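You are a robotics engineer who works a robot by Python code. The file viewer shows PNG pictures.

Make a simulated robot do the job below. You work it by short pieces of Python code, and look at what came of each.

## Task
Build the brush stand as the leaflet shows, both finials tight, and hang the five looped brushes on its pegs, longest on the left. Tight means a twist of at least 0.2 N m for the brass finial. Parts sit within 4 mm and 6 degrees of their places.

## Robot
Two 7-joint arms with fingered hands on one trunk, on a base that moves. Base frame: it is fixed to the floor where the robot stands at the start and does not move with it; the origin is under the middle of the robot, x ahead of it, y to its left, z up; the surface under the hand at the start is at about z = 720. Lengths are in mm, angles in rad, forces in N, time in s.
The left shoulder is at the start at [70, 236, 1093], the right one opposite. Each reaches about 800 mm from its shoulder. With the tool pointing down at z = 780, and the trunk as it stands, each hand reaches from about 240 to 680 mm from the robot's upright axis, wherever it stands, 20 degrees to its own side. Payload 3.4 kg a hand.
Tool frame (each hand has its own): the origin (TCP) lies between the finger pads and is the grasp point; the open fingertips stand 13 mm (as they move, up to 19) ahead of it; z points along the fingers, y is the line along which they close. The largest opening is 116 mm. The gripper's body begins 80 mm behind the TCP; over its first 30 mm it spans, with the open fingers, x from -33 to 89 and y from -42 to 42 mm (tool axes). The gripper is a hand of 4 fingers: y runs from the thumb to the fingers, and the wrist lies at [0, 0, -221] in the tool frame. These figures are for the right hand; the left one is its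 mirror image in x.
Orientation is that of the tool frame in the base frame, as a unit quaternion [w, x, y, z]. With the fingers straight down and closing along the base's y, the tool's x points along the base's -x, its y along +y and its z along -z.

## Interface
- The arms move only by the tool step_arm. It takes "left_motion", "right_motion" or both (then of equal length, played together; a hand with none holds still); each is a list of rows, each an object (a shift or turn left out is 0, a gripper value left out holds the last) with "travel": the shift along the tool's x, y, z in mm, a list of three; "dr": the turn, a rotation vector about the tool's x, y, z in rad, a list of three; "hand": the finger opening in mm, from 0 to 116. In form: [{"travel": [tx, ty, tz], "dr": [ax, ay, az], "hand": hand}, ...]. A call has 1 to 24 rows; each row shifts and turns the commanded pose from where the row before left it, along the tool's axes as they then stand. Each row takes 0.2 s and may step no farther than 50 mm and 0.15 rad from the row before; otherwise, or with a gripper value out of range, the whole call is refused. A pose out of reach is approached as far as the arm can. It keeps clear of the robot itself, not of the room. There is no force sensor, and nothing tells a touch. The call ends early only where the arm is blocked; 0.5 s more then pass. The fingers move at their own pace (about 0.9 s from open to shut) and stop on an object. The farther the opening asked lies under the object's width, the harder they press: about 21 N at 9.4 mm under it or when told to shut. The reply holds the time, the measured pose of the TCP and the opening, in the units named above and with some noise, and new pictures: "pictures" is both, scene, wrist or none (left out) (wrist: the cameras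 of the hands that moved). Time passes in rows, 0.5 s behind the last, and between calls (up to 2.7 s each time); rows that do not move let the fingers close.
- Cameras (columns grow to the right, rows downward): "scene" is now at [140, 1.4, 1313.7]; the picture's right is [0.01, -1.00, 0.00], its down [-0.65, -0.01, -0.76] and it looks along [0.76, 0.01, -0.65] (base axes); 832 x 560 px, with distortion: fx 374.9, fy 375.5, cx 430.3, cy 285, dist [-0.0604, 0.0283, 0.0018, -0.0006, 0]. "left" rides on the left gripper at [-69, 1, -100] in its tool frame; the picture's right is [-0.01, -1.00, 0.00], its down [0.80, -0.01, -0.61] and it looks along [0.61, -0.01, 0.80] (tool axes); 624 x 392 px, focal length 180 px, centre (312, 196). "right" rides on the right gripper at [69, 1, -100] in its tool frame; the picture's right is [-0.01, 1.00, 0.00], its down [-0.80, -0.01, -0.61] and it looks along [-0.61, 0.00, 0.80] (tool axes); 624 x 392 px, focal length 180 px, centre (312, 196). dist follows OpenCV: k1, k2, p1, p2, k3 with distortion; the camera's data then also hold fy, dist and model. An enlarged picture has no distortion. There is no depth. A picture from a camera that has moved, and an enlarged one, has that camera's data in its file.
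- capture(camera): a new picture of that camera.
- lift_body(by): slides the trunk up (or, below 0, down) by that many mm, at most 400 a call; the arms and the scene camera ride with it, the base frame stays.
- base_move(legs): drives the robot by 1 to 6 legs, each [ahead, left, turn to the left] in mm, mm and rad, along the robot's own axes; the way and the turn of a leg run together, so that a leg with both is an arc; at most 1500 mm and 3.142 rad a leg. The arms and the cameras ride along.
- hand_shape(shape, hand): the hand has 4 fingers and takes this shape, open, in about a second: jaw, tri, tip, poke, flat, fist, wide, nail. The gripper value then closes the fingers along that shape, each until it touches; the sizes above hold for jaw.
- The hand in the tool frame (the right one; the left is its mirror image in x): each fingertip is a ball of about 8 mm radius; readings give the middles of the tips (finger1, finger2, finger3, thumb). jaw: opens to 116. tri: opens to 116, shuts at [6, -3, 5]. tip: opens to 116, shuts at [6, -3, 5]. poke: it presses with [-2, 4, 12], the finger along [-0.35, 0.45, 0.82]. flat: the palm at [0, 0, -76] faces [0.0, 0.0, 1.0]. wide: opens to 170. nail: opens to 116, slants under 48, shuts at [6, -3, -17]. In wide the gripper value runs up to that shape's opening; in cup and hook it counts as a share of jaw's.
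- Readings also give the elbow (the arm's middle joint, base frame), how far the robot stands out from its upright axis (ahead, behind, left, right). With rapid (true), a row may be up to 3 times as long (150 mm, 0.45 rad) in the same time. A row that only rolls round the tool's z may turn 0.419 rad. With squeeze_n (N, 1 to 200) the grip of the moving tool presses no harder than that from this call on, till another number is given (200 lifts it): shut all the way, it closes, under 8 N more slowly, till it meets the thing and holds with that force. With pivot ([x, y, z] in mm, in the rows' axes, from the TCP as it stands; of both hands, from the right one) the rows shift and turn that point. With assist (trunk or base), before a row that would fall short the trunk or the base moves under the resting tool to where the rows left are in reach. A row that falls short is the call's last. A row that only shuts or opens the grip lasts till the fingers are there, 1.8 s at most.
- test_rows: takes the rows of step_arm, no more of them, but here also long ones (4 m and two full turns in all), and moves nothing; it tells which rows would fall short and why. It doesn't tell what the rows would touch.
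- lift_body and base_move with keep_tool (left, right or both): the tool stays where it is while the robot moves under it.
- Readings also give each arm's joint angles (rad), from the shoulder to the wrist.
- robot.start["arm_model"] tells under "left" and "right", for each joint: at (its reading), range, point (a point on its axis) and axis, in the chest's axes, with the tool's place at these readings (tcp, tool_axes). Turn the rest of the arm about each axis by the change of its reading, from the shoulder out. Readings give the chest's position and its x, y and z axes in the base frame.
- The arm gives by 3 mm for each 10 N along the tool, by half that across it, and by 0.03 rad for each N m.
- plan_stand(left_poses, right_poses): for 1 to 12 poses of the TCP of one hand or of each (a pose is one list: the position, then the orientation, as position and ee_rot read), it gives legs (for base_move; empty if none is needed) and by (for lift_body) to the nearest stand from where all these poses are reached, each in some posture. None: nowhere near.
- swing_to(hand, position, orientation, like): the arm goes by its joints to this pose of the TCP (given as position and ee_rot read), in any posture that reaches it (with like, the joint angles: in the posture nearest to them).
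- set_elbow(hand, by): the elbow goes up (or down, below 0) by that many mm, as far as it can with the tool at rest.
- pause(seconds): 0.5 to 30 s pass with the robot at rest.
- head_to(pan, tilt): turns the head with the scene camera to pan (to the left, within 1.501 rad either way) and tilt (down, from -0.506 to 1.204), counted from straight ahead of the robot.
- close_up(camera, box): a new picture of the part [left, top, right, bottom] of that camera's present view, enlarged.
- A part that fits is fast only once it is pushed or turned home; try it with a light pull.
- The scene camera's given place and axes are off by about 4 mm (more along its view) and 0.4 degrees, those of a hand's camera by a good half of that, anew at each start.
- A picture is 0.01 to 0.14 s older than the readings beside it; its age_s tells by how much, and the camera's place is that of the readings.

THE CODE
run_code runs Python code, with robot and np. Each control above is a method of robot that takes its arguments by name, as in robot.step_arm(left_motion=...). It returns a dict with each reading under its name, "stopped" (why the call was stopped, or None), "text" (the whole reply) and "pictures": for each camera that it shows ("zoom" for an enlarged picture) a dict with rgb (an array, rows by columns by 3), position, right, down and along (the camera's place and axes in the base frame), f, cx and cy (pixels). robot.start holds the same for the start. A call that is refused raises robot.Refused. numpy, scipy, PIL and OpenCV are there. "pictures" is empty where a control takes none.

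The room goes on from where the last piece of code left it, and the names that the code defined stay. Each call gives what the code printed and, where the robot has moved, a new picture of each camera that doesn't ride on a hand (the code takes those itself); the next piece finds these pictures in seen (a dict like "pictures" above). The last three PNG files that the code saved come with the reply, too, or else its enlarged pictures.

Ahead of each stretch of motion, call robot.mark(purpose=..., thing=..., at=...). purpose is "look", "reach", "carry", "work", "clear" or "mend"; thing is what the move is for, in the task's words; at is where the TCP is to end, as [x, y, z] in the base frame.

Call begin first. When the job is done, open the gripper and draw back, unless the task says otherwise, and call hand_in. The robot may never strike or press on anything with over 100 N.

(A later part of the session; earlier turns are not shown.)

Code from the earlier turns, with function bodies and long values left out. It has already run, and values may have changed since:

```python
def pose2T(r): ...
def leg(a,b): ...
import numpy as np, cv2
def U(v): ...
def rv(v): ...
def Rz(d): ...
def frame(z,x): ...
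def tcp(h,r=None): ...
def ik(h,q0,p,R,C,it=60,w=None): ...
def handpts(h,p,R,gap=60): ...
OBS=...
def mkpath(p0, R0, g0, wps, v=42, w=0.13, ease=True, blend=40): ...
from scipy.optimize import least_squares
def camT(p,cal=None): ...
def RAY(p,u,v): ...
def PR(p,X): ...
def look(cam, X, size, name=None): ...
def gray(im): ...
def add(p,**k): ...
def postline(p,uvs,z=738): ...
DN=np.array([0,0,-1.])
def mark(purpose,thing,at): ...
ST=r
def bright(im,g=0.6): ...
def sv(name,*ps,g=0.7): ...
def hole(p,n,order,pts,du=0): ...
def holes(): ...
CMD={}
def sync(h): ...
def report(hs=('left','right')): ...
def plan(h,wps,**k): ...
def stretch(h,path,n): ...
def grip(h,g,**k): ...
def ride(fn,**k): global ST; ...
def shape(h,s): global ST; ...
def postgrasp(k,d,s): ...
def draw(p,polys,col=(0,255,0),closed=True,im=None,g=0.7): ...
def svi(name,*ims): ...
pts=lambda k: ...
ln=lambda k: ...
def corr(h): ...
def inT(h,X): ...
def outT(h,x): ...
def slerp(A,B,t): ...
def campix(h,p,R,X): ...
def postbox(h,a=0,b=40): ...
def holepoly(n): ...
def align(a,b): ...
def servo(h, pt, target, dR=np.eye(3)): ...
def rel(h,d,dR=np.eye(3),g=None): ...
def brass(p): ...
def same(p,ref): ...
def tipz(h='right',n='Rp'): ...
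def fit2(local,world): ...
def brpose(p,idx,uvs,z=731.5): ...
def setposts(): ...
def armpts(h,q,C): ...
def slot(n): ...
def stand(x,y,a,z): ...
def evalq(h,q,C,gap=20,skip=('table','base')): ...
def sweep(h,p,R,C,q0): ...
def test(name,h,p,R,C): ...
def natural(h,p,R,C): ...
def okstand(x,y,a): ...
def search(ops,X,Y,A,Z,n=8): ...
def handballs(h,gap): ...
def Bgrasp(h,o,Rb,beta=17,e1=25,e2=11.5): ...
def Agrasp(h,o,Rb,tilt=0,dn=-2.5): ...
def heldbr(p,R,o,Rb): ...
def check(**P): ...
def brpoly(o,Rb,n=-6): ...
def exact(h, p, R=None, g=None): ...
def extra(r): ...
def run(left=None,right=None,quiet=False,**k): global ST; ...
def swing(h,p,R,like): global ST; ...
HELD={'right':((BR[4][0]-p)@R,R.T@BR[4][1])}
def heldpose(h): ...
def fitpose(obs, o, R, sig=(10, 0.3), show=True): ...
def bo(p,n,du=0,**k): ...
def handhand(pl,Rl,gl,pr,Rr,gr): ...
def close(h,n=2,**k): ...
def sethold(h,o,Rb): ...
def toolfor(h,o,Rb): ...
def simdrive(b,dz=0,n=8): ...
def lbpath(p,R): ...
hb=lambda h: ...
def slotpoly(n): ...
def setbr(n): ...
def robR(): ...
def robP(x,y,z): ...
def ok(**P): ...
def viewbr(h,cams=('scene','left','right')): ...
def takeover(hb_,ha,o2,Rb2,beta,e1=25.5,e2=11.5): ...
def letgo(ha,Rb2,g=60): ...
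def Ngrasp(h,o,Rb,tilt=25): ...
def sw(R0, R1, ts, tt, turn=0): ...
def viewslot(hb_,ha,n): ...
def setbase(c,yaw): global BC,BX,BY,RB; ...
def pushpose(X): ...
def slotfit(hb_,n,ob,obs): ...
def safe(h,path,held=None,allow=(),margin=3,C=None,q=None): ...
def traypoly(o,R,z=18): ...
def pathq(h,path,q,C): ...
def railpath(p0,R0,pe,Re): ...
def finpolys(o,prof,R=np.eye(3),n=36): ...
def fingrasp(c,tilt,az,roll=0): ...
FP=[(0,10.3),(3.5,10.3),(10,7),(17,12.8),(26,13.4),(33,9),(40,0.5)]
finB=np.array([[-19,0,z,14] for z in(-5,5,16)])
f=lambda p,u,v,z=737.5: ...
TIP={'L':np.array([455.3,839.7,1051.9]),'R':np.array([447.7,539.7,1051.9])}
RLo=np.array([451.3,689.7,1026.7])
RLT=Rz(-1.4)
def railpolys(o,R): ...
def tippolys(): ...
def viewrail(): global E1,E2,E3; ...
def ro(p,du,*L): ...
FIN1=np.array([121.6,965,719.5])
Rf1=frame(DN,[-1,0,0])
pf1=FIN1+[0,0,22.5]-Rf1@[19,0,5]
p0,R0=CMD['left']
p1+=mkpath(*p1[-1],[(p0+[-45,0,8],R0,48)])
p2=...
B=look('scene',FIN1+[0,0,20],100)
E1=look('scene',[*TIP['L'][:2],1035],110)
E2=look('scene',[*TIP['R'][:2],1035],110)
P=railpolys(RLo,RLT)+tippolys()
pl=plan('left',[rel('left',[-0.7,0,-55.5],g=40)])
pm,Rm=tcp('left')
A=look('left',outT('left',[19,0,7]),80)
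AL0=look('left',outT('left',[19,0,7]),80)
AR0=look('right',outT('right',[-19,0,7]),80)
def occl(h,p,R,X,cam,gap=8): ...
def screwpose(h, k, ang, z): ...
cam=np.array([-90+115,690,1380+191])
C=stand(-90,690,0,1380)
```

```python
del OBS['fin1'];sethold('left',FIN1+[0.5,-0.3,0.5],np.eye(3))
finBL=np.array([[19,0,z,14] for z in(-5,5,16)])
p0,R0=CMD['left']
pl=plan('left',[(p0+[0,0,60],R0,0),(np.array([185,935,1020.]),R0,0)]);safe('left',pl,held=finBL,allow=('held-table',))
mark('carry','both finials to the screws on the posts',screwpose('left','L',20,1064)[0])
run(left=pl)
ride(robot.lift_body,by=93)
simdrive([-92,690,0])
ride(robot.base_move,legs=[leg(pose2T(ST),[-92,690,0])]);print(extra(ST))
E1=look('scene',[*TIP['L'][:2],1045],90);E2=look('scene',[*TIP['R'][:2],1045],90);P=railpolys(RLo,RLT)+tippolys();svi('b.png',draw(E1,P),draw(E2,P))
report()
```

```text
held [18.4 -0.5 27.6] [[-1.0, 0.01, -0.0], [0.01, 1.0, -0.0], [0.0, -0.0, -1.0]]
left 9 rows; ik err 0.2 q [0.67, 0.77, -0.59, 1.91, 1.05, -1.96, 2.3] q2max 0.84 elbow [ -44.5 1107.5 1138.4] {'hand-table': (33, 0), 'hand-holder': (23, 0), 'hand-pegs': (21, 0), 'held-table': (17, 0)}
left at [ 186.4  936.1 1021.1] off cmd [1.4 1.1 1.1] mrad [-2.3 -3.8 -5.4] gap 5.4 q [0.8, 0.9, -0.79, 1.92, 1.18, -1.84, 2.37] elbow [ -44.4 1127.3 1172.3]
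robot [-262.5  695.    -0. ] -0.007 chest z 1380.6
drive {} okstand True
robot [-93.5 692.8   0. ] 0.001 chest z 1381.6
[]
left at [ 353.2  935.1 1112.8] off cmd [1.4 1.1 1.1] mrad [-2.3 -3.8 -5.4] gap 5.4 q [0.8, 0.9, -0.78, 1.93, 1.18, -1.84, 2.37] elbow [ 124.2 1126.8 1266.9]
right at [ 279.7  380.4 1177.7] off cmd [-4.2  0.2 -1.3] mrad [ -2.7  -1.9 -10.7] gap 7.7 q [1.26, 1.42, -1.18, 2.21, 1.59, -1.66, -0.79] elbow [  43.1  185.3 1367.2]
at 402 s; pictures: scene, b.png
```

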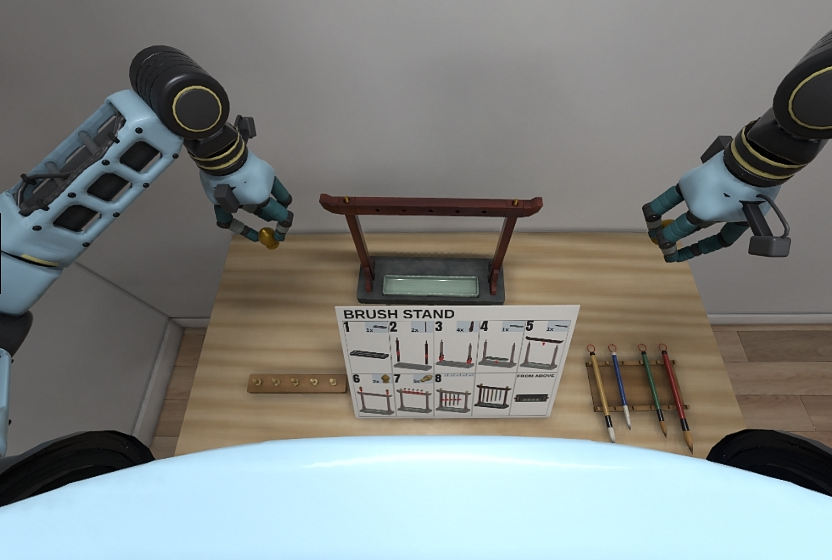

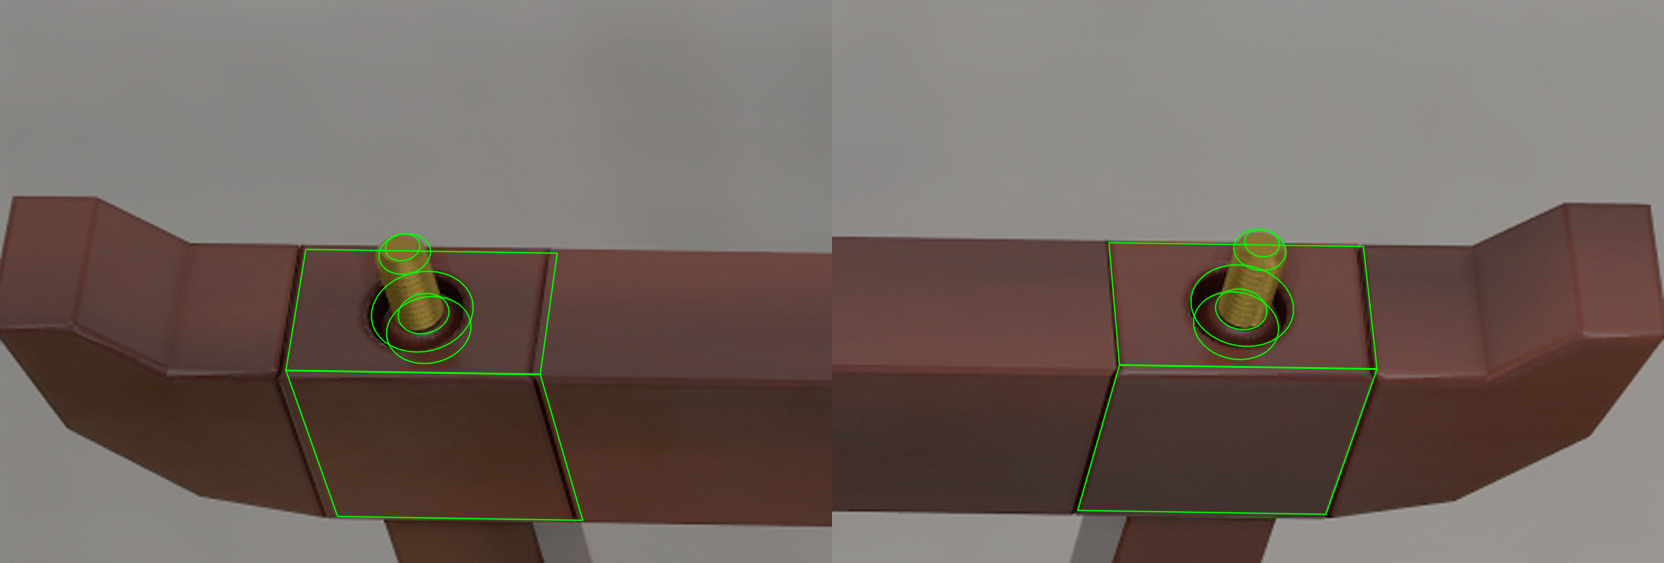

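```python
TIP['L']=TIP['L']+[0,0.1,0]
ANG={'left':22,'right':288};KK={'left':'L','right':'R'};P={}
for h in('left','right'):
    pe,Re=screwpose(h,KK[h],ANG[h],1062);p0,R0=CMD[h]
    P[h]=plan(h,[((p0+pe)/2+[0,0,20],slerp(R0,Re,0.6),0),(pe+[0,0,20],Re,0),(pe,Re,0)])
    safe(h,P[h],held=finB if h=='right' else finBL)
ok(**P);run(**P)
def viewfin(hs=('left','right'),z=None):
    global VF
    VF={}
    for h in hs:
        s=1 if h=='right' else -1;pm,Rm=tcp(h);o=pm+Rm@[-19*s,0,27];Rf=Rm@np.diag([1,-1,-1.])
        print(h,'foot-tip',o-TIP[KK[h]],'axis',Rf[:,2]*57.3)
        a=look('scene',o+[0,0,8],70);b=look(h,o+[0,0,10],70);VF[h]=(a,b);Pp=finpolys(o,FP,Rf)+tippolys()
        svi(h+'.png',draw(a,Pp),np.vstack([draw(b,Pp),bright(b['rgb'])])[:784])
viewfin()
```

```text
left 6 rows; ik err 0.2 q [1.06, 0.36, -0.93, 1.18, 0.96, -1.76, 2.56] q2max 0.81 elbow [ 212.3 1000.  1269. ] {'hand-tipL': (24, 5), 'held-tipL': (7, 5), 'held-railon': (18, 5)}
right 17 rows; ik err 0.2 q [1.3, 0.55, -1.38, 1.33, 1.33, -1.56, -2.7] q2max 1.36 elbow [ 213.   334.2 1320.1] {'hand-tipR': (24, 16), 'held-tipR': (7, 16), 'held-railon': (18, 16)}
left at [ 473.7  847.3 1090.9] off cmd [0.8 0.3 1.9] mrad [ 1.4 -1.5 -3.2] gap 5.4 q [1.08, 0.39, -0.96, 1.23, 0.99, -1.76, 2.59] elbow [ 215.6 1009.8 1271.1]
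right at [ 450.6  521.3 1084.8] off cmd [-3.  -0.4 -4.2] mrad [ -8.4  -5.4 -11.5] gap 7.7 q [1.28, 0.58, -1.37, 1.39, 1.31, -1.57, -2.66] elbow [ 211.5  326.3 1319.5]
left foot-tip [ 0.8  0.4 12. ] axis [-0.1 -0.1 57.3]
right foot-tip [-2.6 -0.5  5.7] axis [-0.3  0.5 57.3]
at 410 s; pictures: scene, left.png, right.png
```

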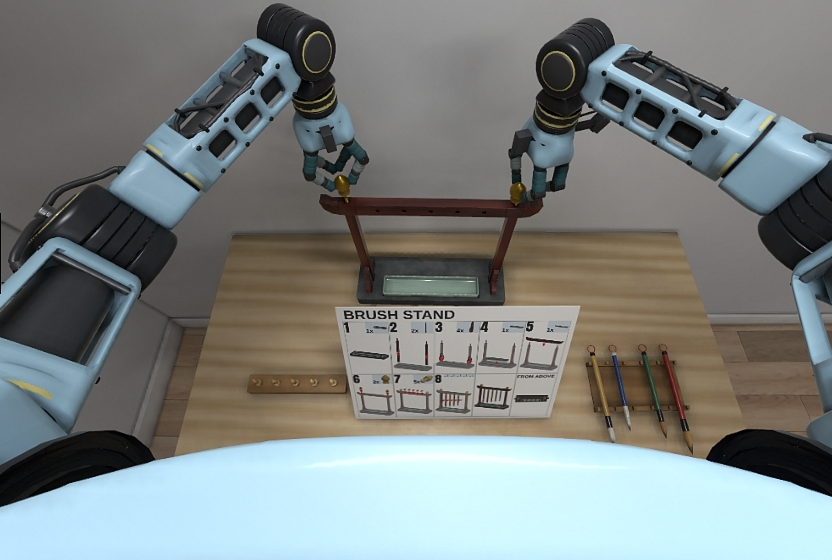

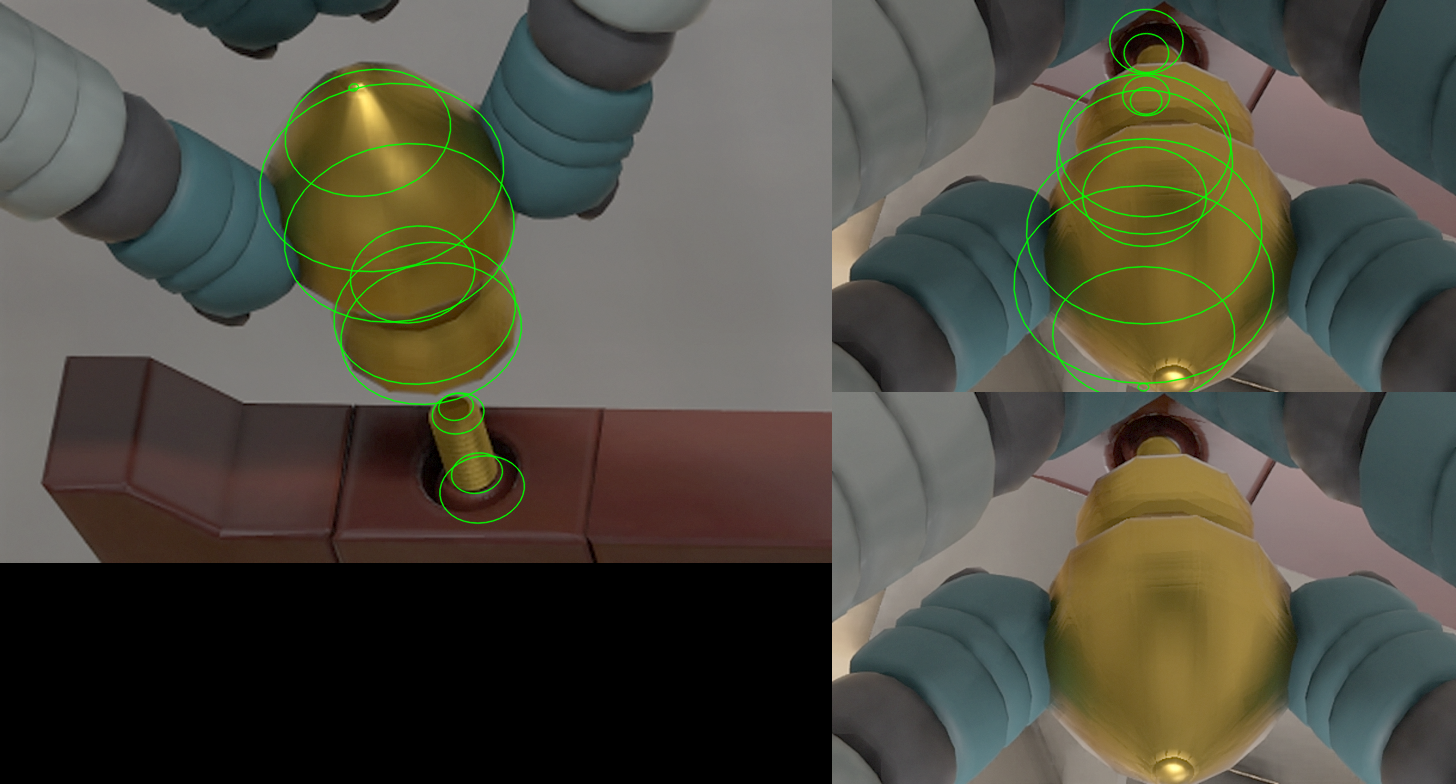

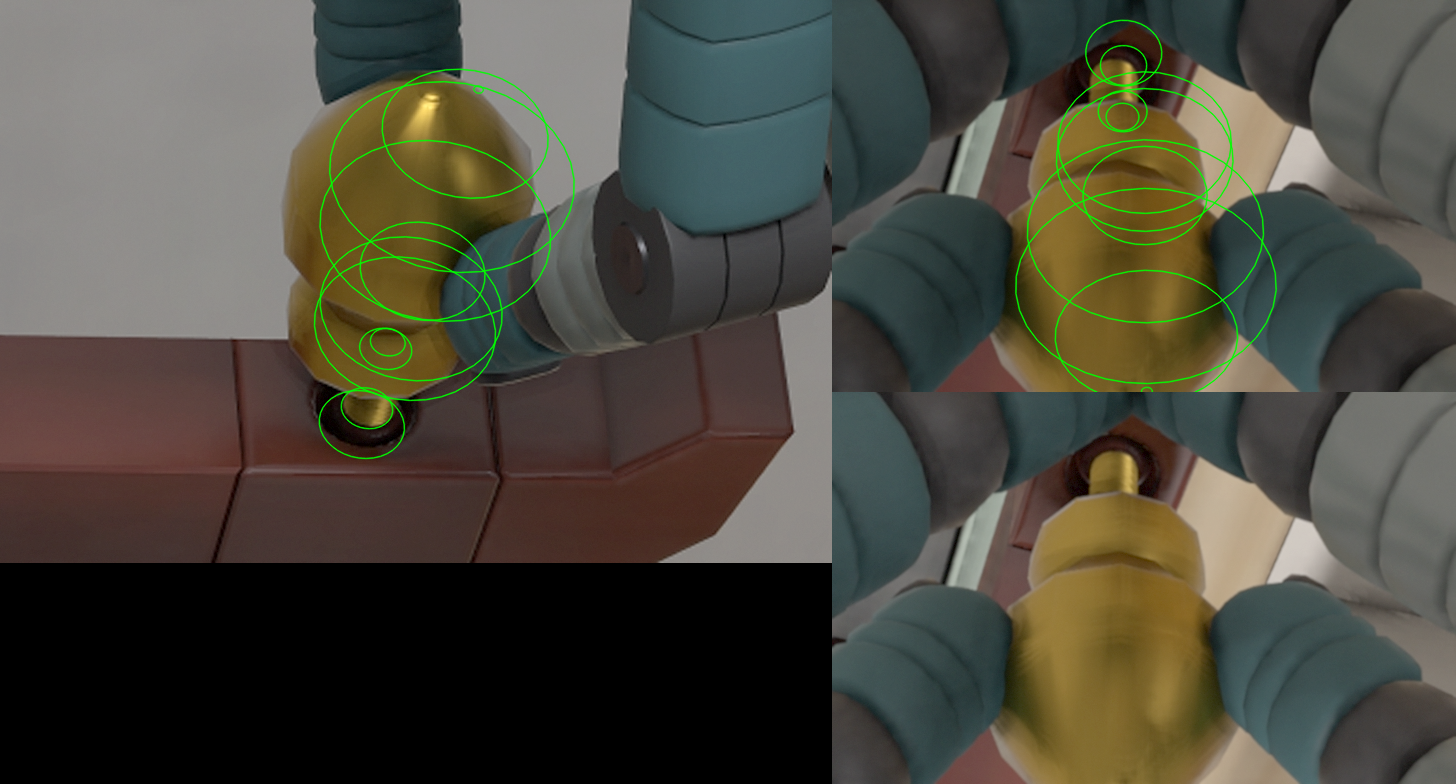

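```python
FP=[(0,9.6),(1,10.2),(4,10.2),(10,7),(17,12.6),(26,13.2),(33,9),(40,1.0)]
def brassedge(p,o,R,zmin=-1):
    im=cv2.GaussianBlur(p['rgb'],(0,0),1.2).astype(float);r,g,b=im[...,0],im[...,1],im[...,2]
    m=((g>0.58*r)&(b<0.52*r)&(r>45)&(r>g)).astype(np.uint8)
    m=cv2.morphologyEx(m,cv2.MORPH_OPEN,np.ones((5,5),np.uint8))
    n,lab,st,c=cv2.connectedComponentsWithStats(m);uv=PR(p,o+R[:,2]*20)[0].astype(int);k=1+np.argmin(np.linalg.norm(c[1:]-uv,axis=1)-np.sqrt(st[1:,4]))
    cs=cv2.findContours((lab==k).astype(np.uint8),cv2.RETR_EXTERNAL,cv2.CHAIN_APPROX_NONE)[0];E=max(cs,key=len)[::6,0]
    teal=cv2.dilate(((g>r*1.08)&(b>r*1.08)).astype(np.uint8),np.ones((29,29),np.uint8));H_,W_=m.shape
    return np.array([e for e in E if not teal[e[1],e[0]] and 3<e[0]<W_-4 and 3<e[1]<H_-4],float)
def silres(p,E,o,R,prof):
    zs=np.linspace(prof[0][0],prof[-1][0],81);rs=np.interp(zs,*np.array(prof).T);c,M=camT(p)
    D=np.array([RAY(p,*e)[1] for e in E]) if not isinstance(E,tuple) else E[1]
    cl=(c-o)@R;Dl=D@R;t=(zs[None]-cl[2])/Dl[:,2:3];xy=cl[:2]+t[...,None]*Dl[:,None,:2];d=np.linalg.norm(xy,axis=2)-rs
    return d.min(1)
def fitfin(ps,o,R,prof=None,show=None,sig=(4,0.08)):
    prof=prof or FP;Es=[]
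    for p in ps:
        E=brassedge(p,o,R);Es.append((E,np.array([RAY(p,*e)[1] for e in E])))
    def res(x): return np.r_[np.concatenate([silres(p,E,o+x[:3],rv([*x[3:5],0])@R,prof)-x[5] for p,E in zip(ps,Es)])/0.35,x[:3]/sig[0],x[3:5]/sig[1],x[5]/0.2]
    s=least_squares(res,np.zeros(6),loss='soft_l1');s=least_squares(res,s.x,loss='cauchy');o2,R2=o+s.x[:3],rv([*s.x[3:5],0])@R
    if show:
        ims=[]
        for p,E in zip(ps,Es):
            im=draw(p,finpolys(o2,prof,R2));ims.append(im)
            for e in E[0]: cv2.circle(im,tuple(e.astype(int)),1,(255,0,0),-1)
        svi(show,*ims)
    return o2,R2
FIN={}
for h in('left','right'):
    s=1 if h=='right' else -1;pm,Rm=tcp(h);o=pm+Rm@[-19*s,-2.5,27];Rf=Rm@np.diag([1,-1,-1.])
    VF[h]=(VF[h][0],look(h,o+[0,0,17],85))
    FIN[h]=fitfin(VF[h],o,Rf,show=h+'.png');print(h,FIN[h][0]-TIP[KK[h]],FIN[h][1][:,2]*57.3,'in tool',(FIN[h][0]-pm)@Rm)
```

```text
left [ 2.2  1.  11.3] [ 1.6 -5.3 57. ] in tool [17.5  0.  27.6]
right [-0.6  2.8  4.7] [-2.4  3.6 57.1] in tool [-21.6  -2.9  28. ]
at 413 s; pictures: left.png, right.png
```

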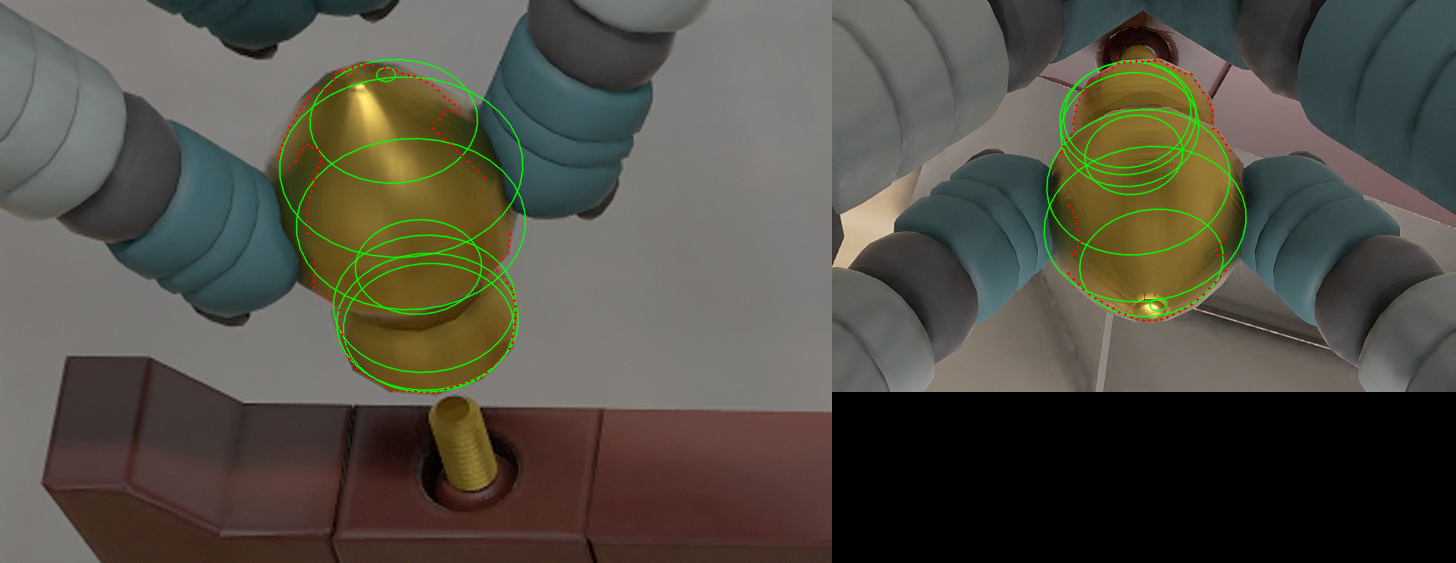

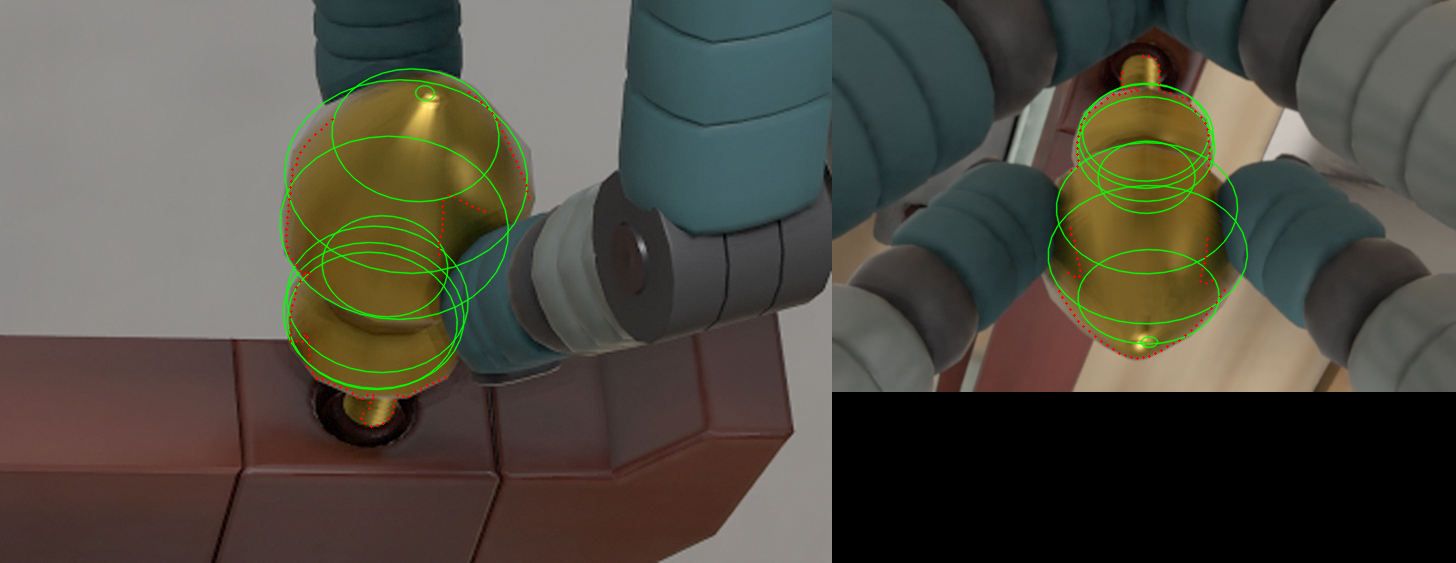

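```python
FO={'left':np.array([2.4,0.2,11.8]),'right':np.array([-1.5,2.9,5.5])}
P={}
for h in('left','right'):
    pm,Rm=tcp(h);HELD[h]=((TIP[KK[h]]+FO[h]-pm)@Rm,Rm.T);print(HELD[h][0])
    dR=align(Rm[:,2],DN)
    P[h]=[(*servo(h,TIP[KK[h]]+FO[h],TIP[KK[h]]+[0,0,z],dR),0) for z in(5,1.5)]
run(**P)
def viewfin(hs=('left','right'),z=None):
    global VF
    VF={}
    for h in hs:
        k=KK[h];o=np.r_[TIP[k][:2],TIP[k][2]+1.5 if z is None else z];print(h,'foot-tip by hand',heldpose(h)[0]-TIP[k])
        a=look('scene',TIP[k]+[0,0,8],70);b=look(h,TIP[k]+[0,0,8],85);VF[h]=(a,b);Pp=finpolys(o,[FP[i] for i in(0,2,4,5,7)])+finpolys(TIP[k],[(-11.2,6)])
        svi(h+'.png',draw(a,Pp),np.vstack([draw(b,Pp),bright(b['rgb'])])[:784])
viewfin()
```

```text
[17.6 -0.8 27.2]
[-21.9  -2.1  27.2]
left at [ 471.4  848.9 1081.9] off cmd [0.8 2.2 3.2] mrad [ 2.6 -5.8 -5.1] gap 5.4 q [1.05, 0.39, -0.96, 1.24, 0.98, -1.75, 2.59] elbow [ 210.4 1009.3 1267.6]
right at [ 453.6  518.1 1081.6] off cmd [-1.6 -0.4 -3.2] mrad [ -8.    0.6 -11.5] gap 7.7 q [1.27, 0.58, -1.36, 1.36, 1.32, -1.56, -2.68] elbow [ 210.5  330.1 1315.1]
left foot-tip by hand [0.2 1.9 2.8]
right foot-tip by hand [1.2 0.  2.5]
at 417 s; pictures: scene, left.png, right.png
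```

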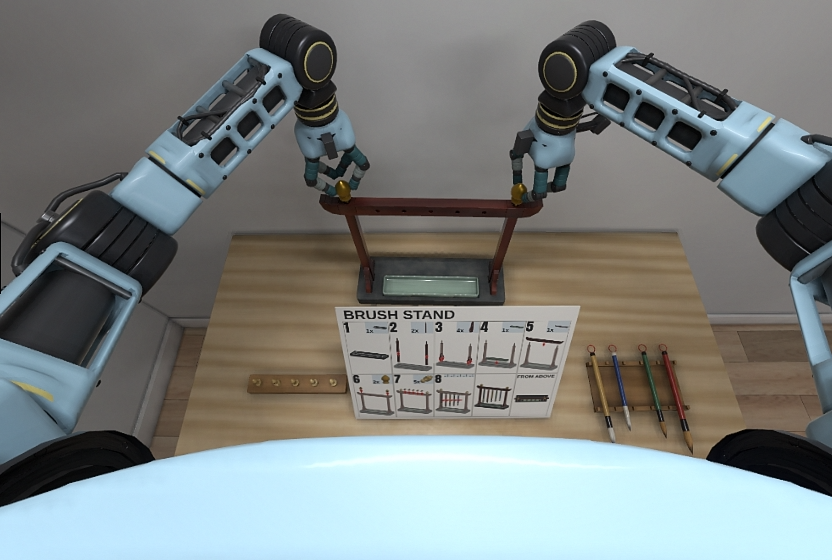

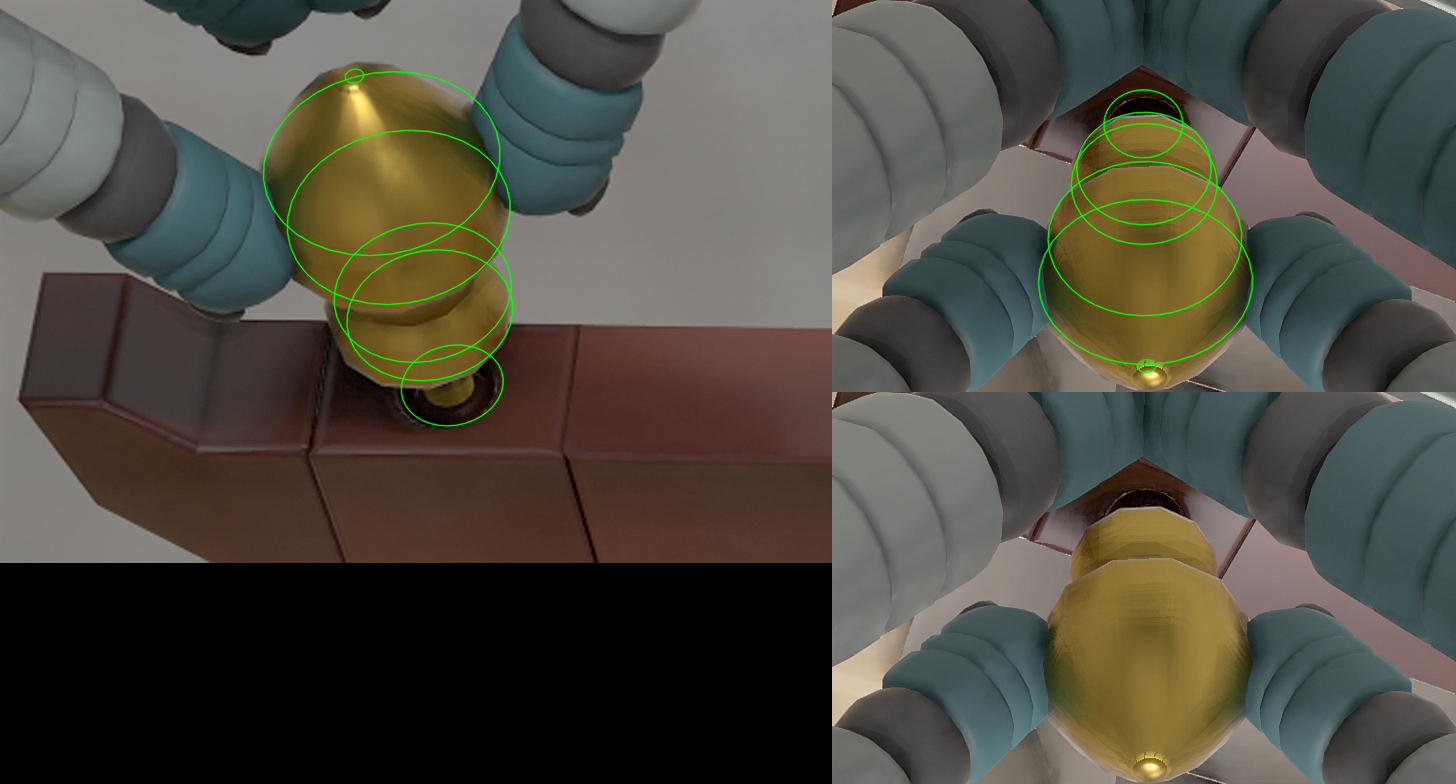

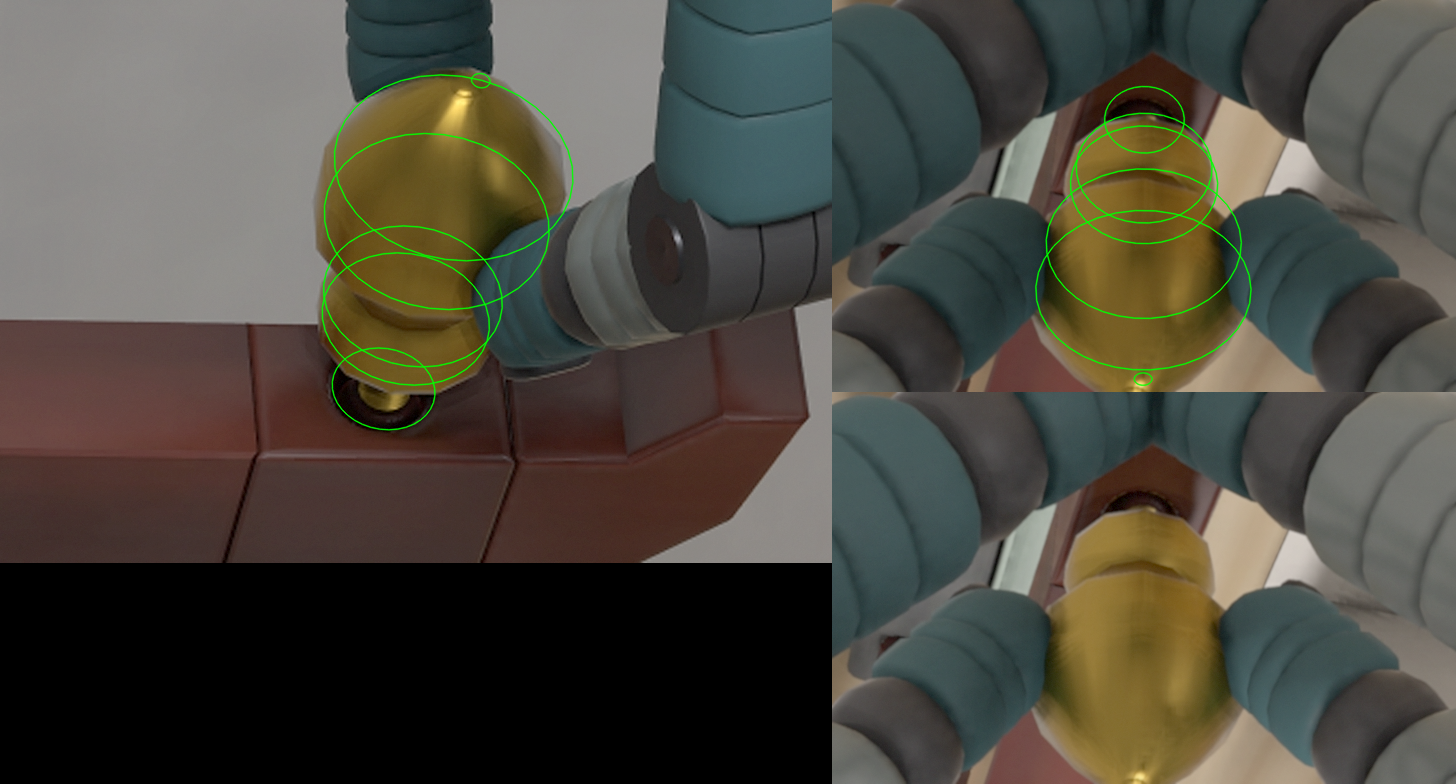

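```python
run(left=[rel('left',[0.5,-0.5,-1]),rel('left',[0.5,-0.5,-3]),rel('left',[0.5,-0.5,-5])],right=[rel('right',[0.5,-0.4,-1]),rel('right',[0.5,-0.4,-3]),rel('right',[0.5,-0.4,-5])])
viewfin(z=1051.9-3.5)
```

```text
left at [ 471.6  847.6 1076.3] off cmd [0.6 1.3 2.6] mrad [ 2.7 -2.9 -5.1] gap 5.4 q [1.05, 0.39, -0.96, 1.23, 0.98, -1.74, 2.59] elbow [ 208.  1008.6 1267.9]
right at [ 453.6  516.4 1078.4] off cmd [-2.1 -1.7 -1.4] mrad [ -8.    0.6 -11.5] gap 7.7 q [1.27, 0.58, -1.37, 1.36, 1.32, -1.55, -2.68] elbow [ 211.7  330.9 1311.8]
left foot-tip by hand [ 0.3  0.6 -2.8]
right foot-tip by hand [ 1.3 -1.8 -0.7]
at 421 s; pictures: scene, left.png, right.png
```

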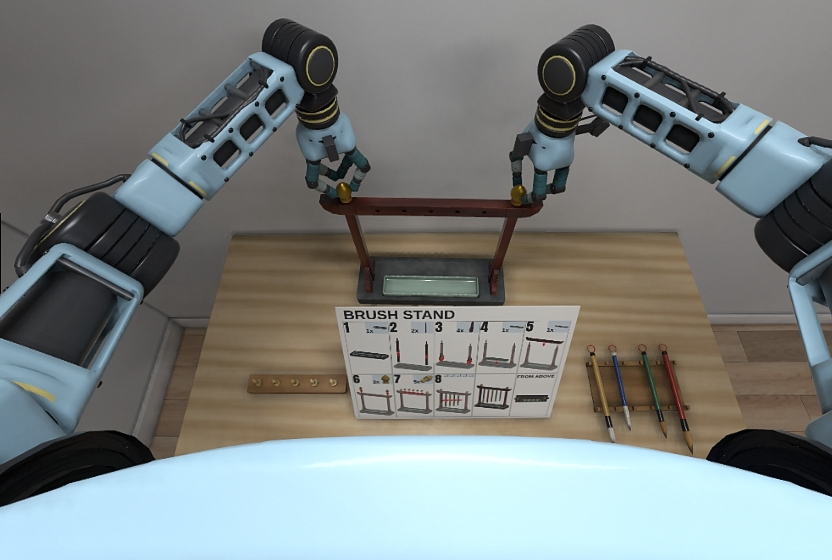

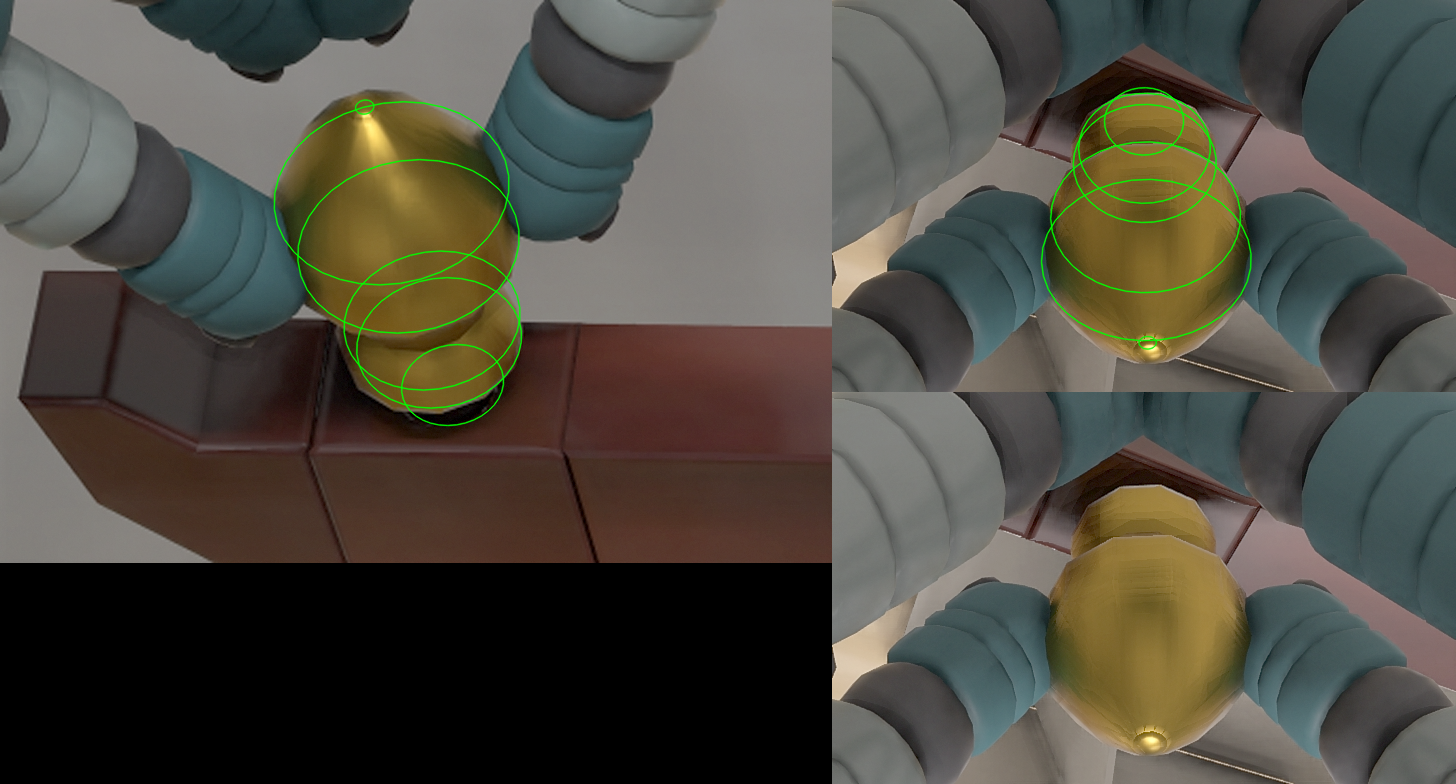

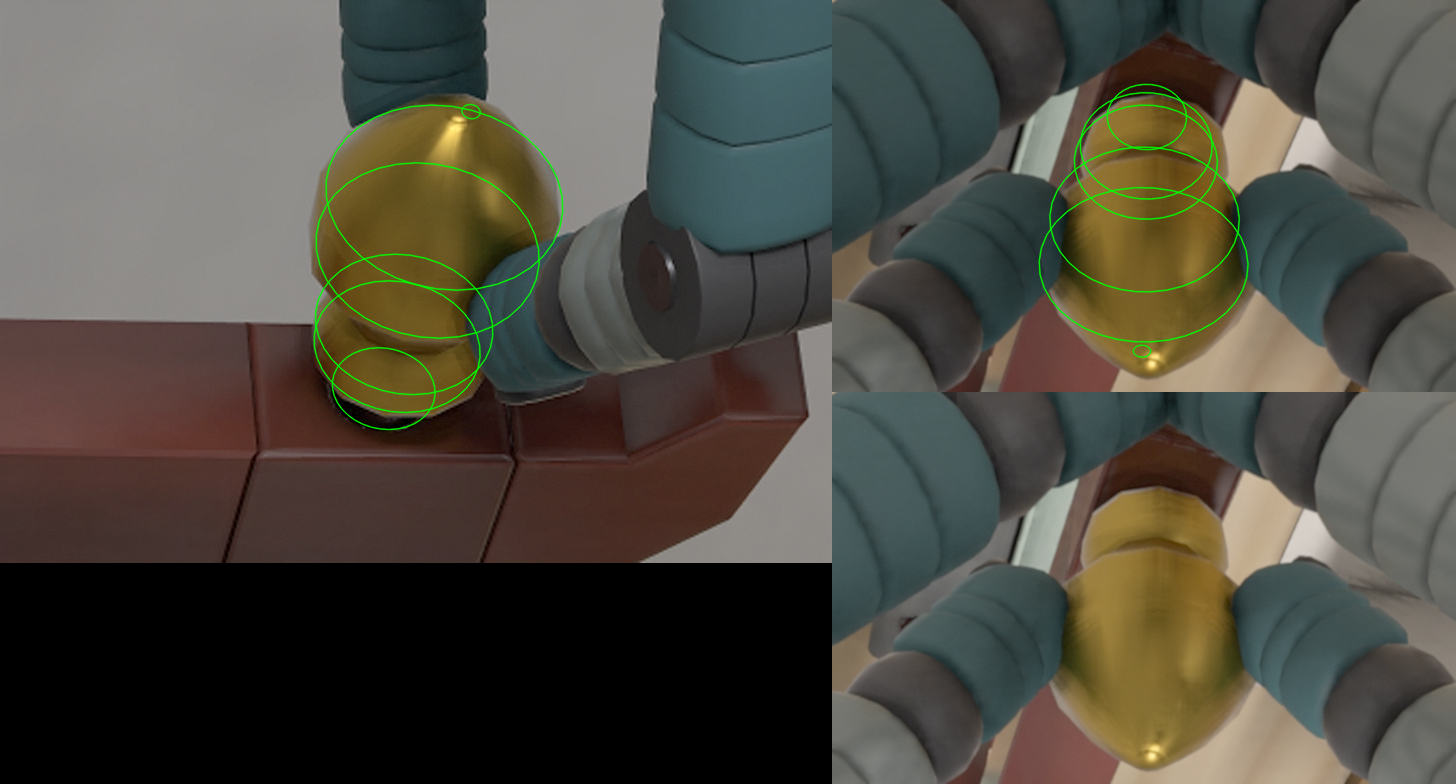

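```python
VF0=dict(VF)
run(left=[rel('left',[0,0,-1.5]),rel('left',[0,0,-3])],right=[rel('right',[0,0,-1.5]),rel('right',[0,0,-3])])
viewfin(z=1051.9-6.5)
```

```text
left at [ 473.9  848.1 1074.3] off cmd [2.8 1.8 3.6] mrad [ 2.7 -2.9 -5.1] gap 5.4 q [1.04, 0.39, -0.96, 1.23, 0.97, -1.73, 2.59] elbow [ 209.  1006.6 1265.8]
right at [ 454.6  516.2 1073.6] off cmd [-1.1 -1.9 -3.2] mrad [ -8.    0.6 -11.5] gap 7.7 q [1.26, 0.58, -1.37, 1.36, 1.31, -1.55, -2.69] elbow [ 209.6  330.5 1311. ]
left foot-tip by hand [ 2.6  1.  -4.8]
right foot-tip by hand [ 2.2 -1.9 -5.5]
at 426 s; pictures: scene, left.png, right.png
```

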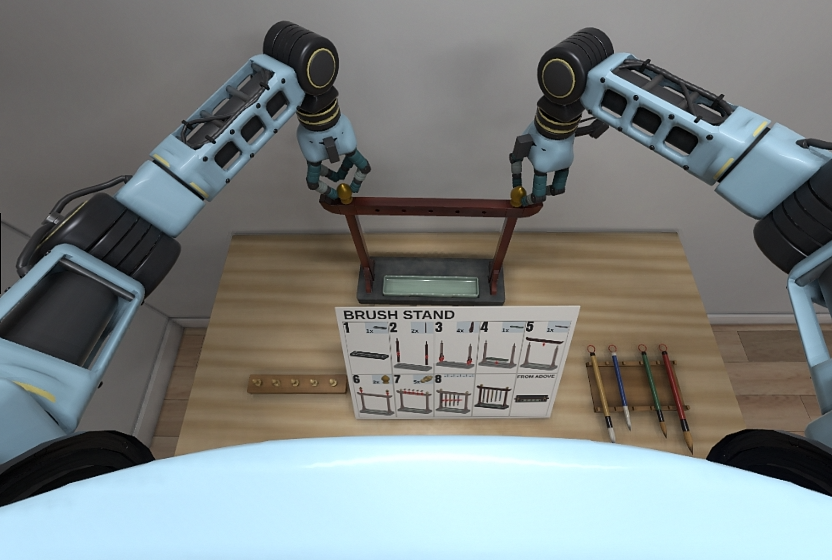

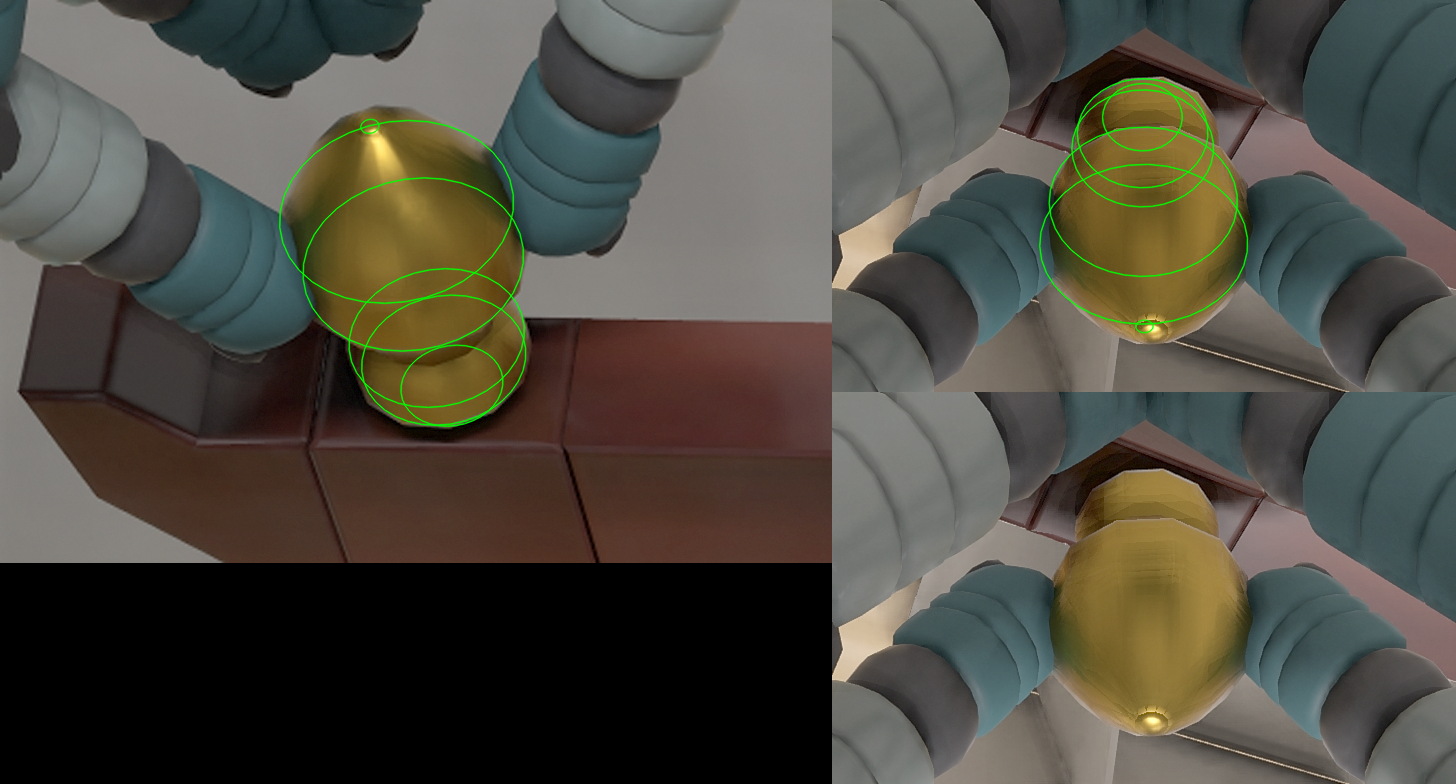

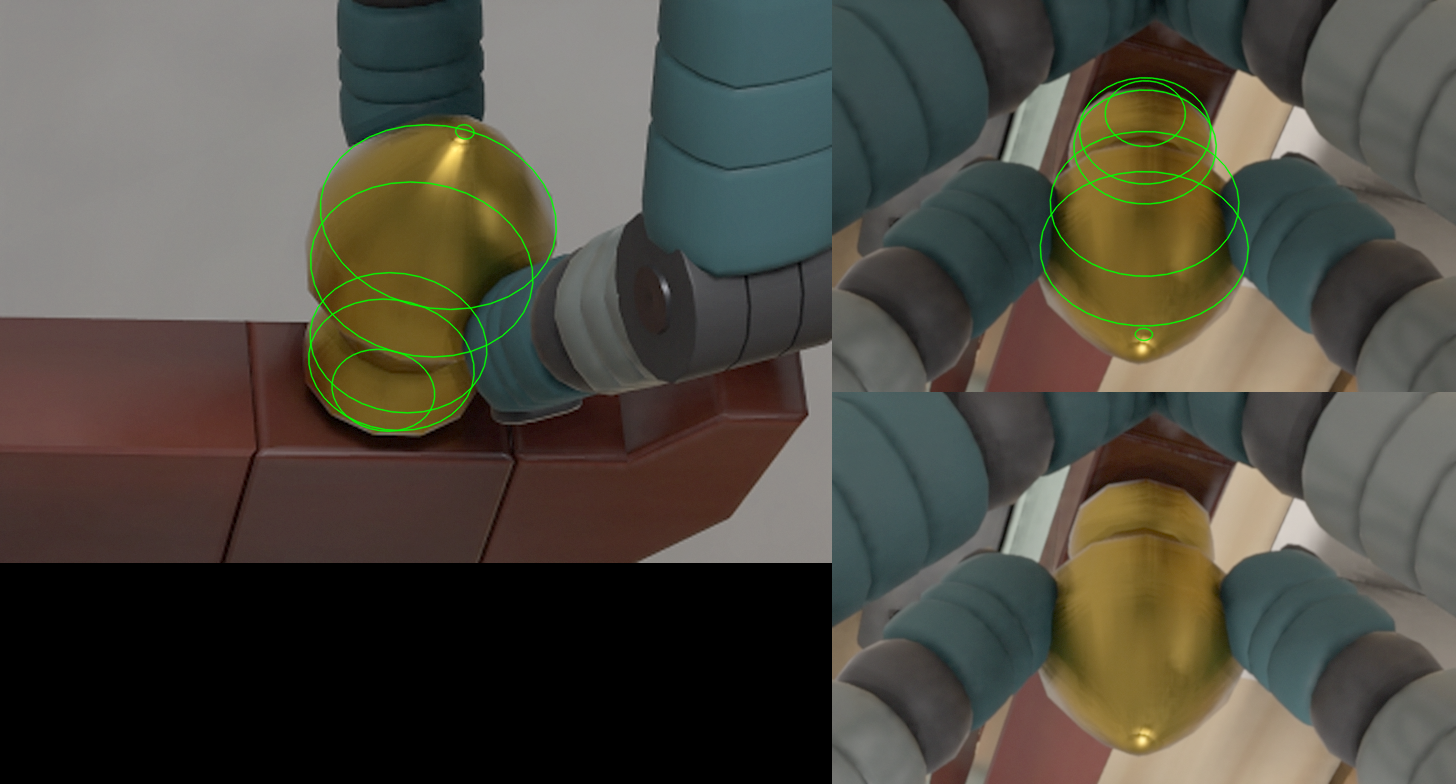

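```python
VF0=dict(VF)
run(left=[rel('left',[-0.4,0,-1.2]),rel('left',[-0.4,0,-2.5])],right=[rel('right',[-0.2,0,-1.2]),rel('right',[-0.2,0,-2.5])])
viewfin(z=1051.9-9)
```

```text
left at [ 471.1  847.3 1073.8] off cmd [0.5 1.  5.6] mrad [ 2.7 -2.9 -5.1] gap 5.2 q [1.04, 0.39, -0.96, 1.22, 0.97, -1.73, 2.58] elbow [ 207.1 1006.4 1265.8]
right at [ 453.   517.4 1073. ] off cmd [-2.5 -0.7 -1.3] mrad [ -6.2  -1.5 -11.5] gap 7.7 q [1.26, 0.57, -1.37, 1.35, 1.31, -1.54, -2.69] elbow [ 209.5  330.9 1307. ]
left foot-tip by hand [-0.2  0.2 -5.3]
right foot-tip by hand [ 0.7 -0.7 -6. ]
at 430 s; pictures: scene, left.png, right.png
```

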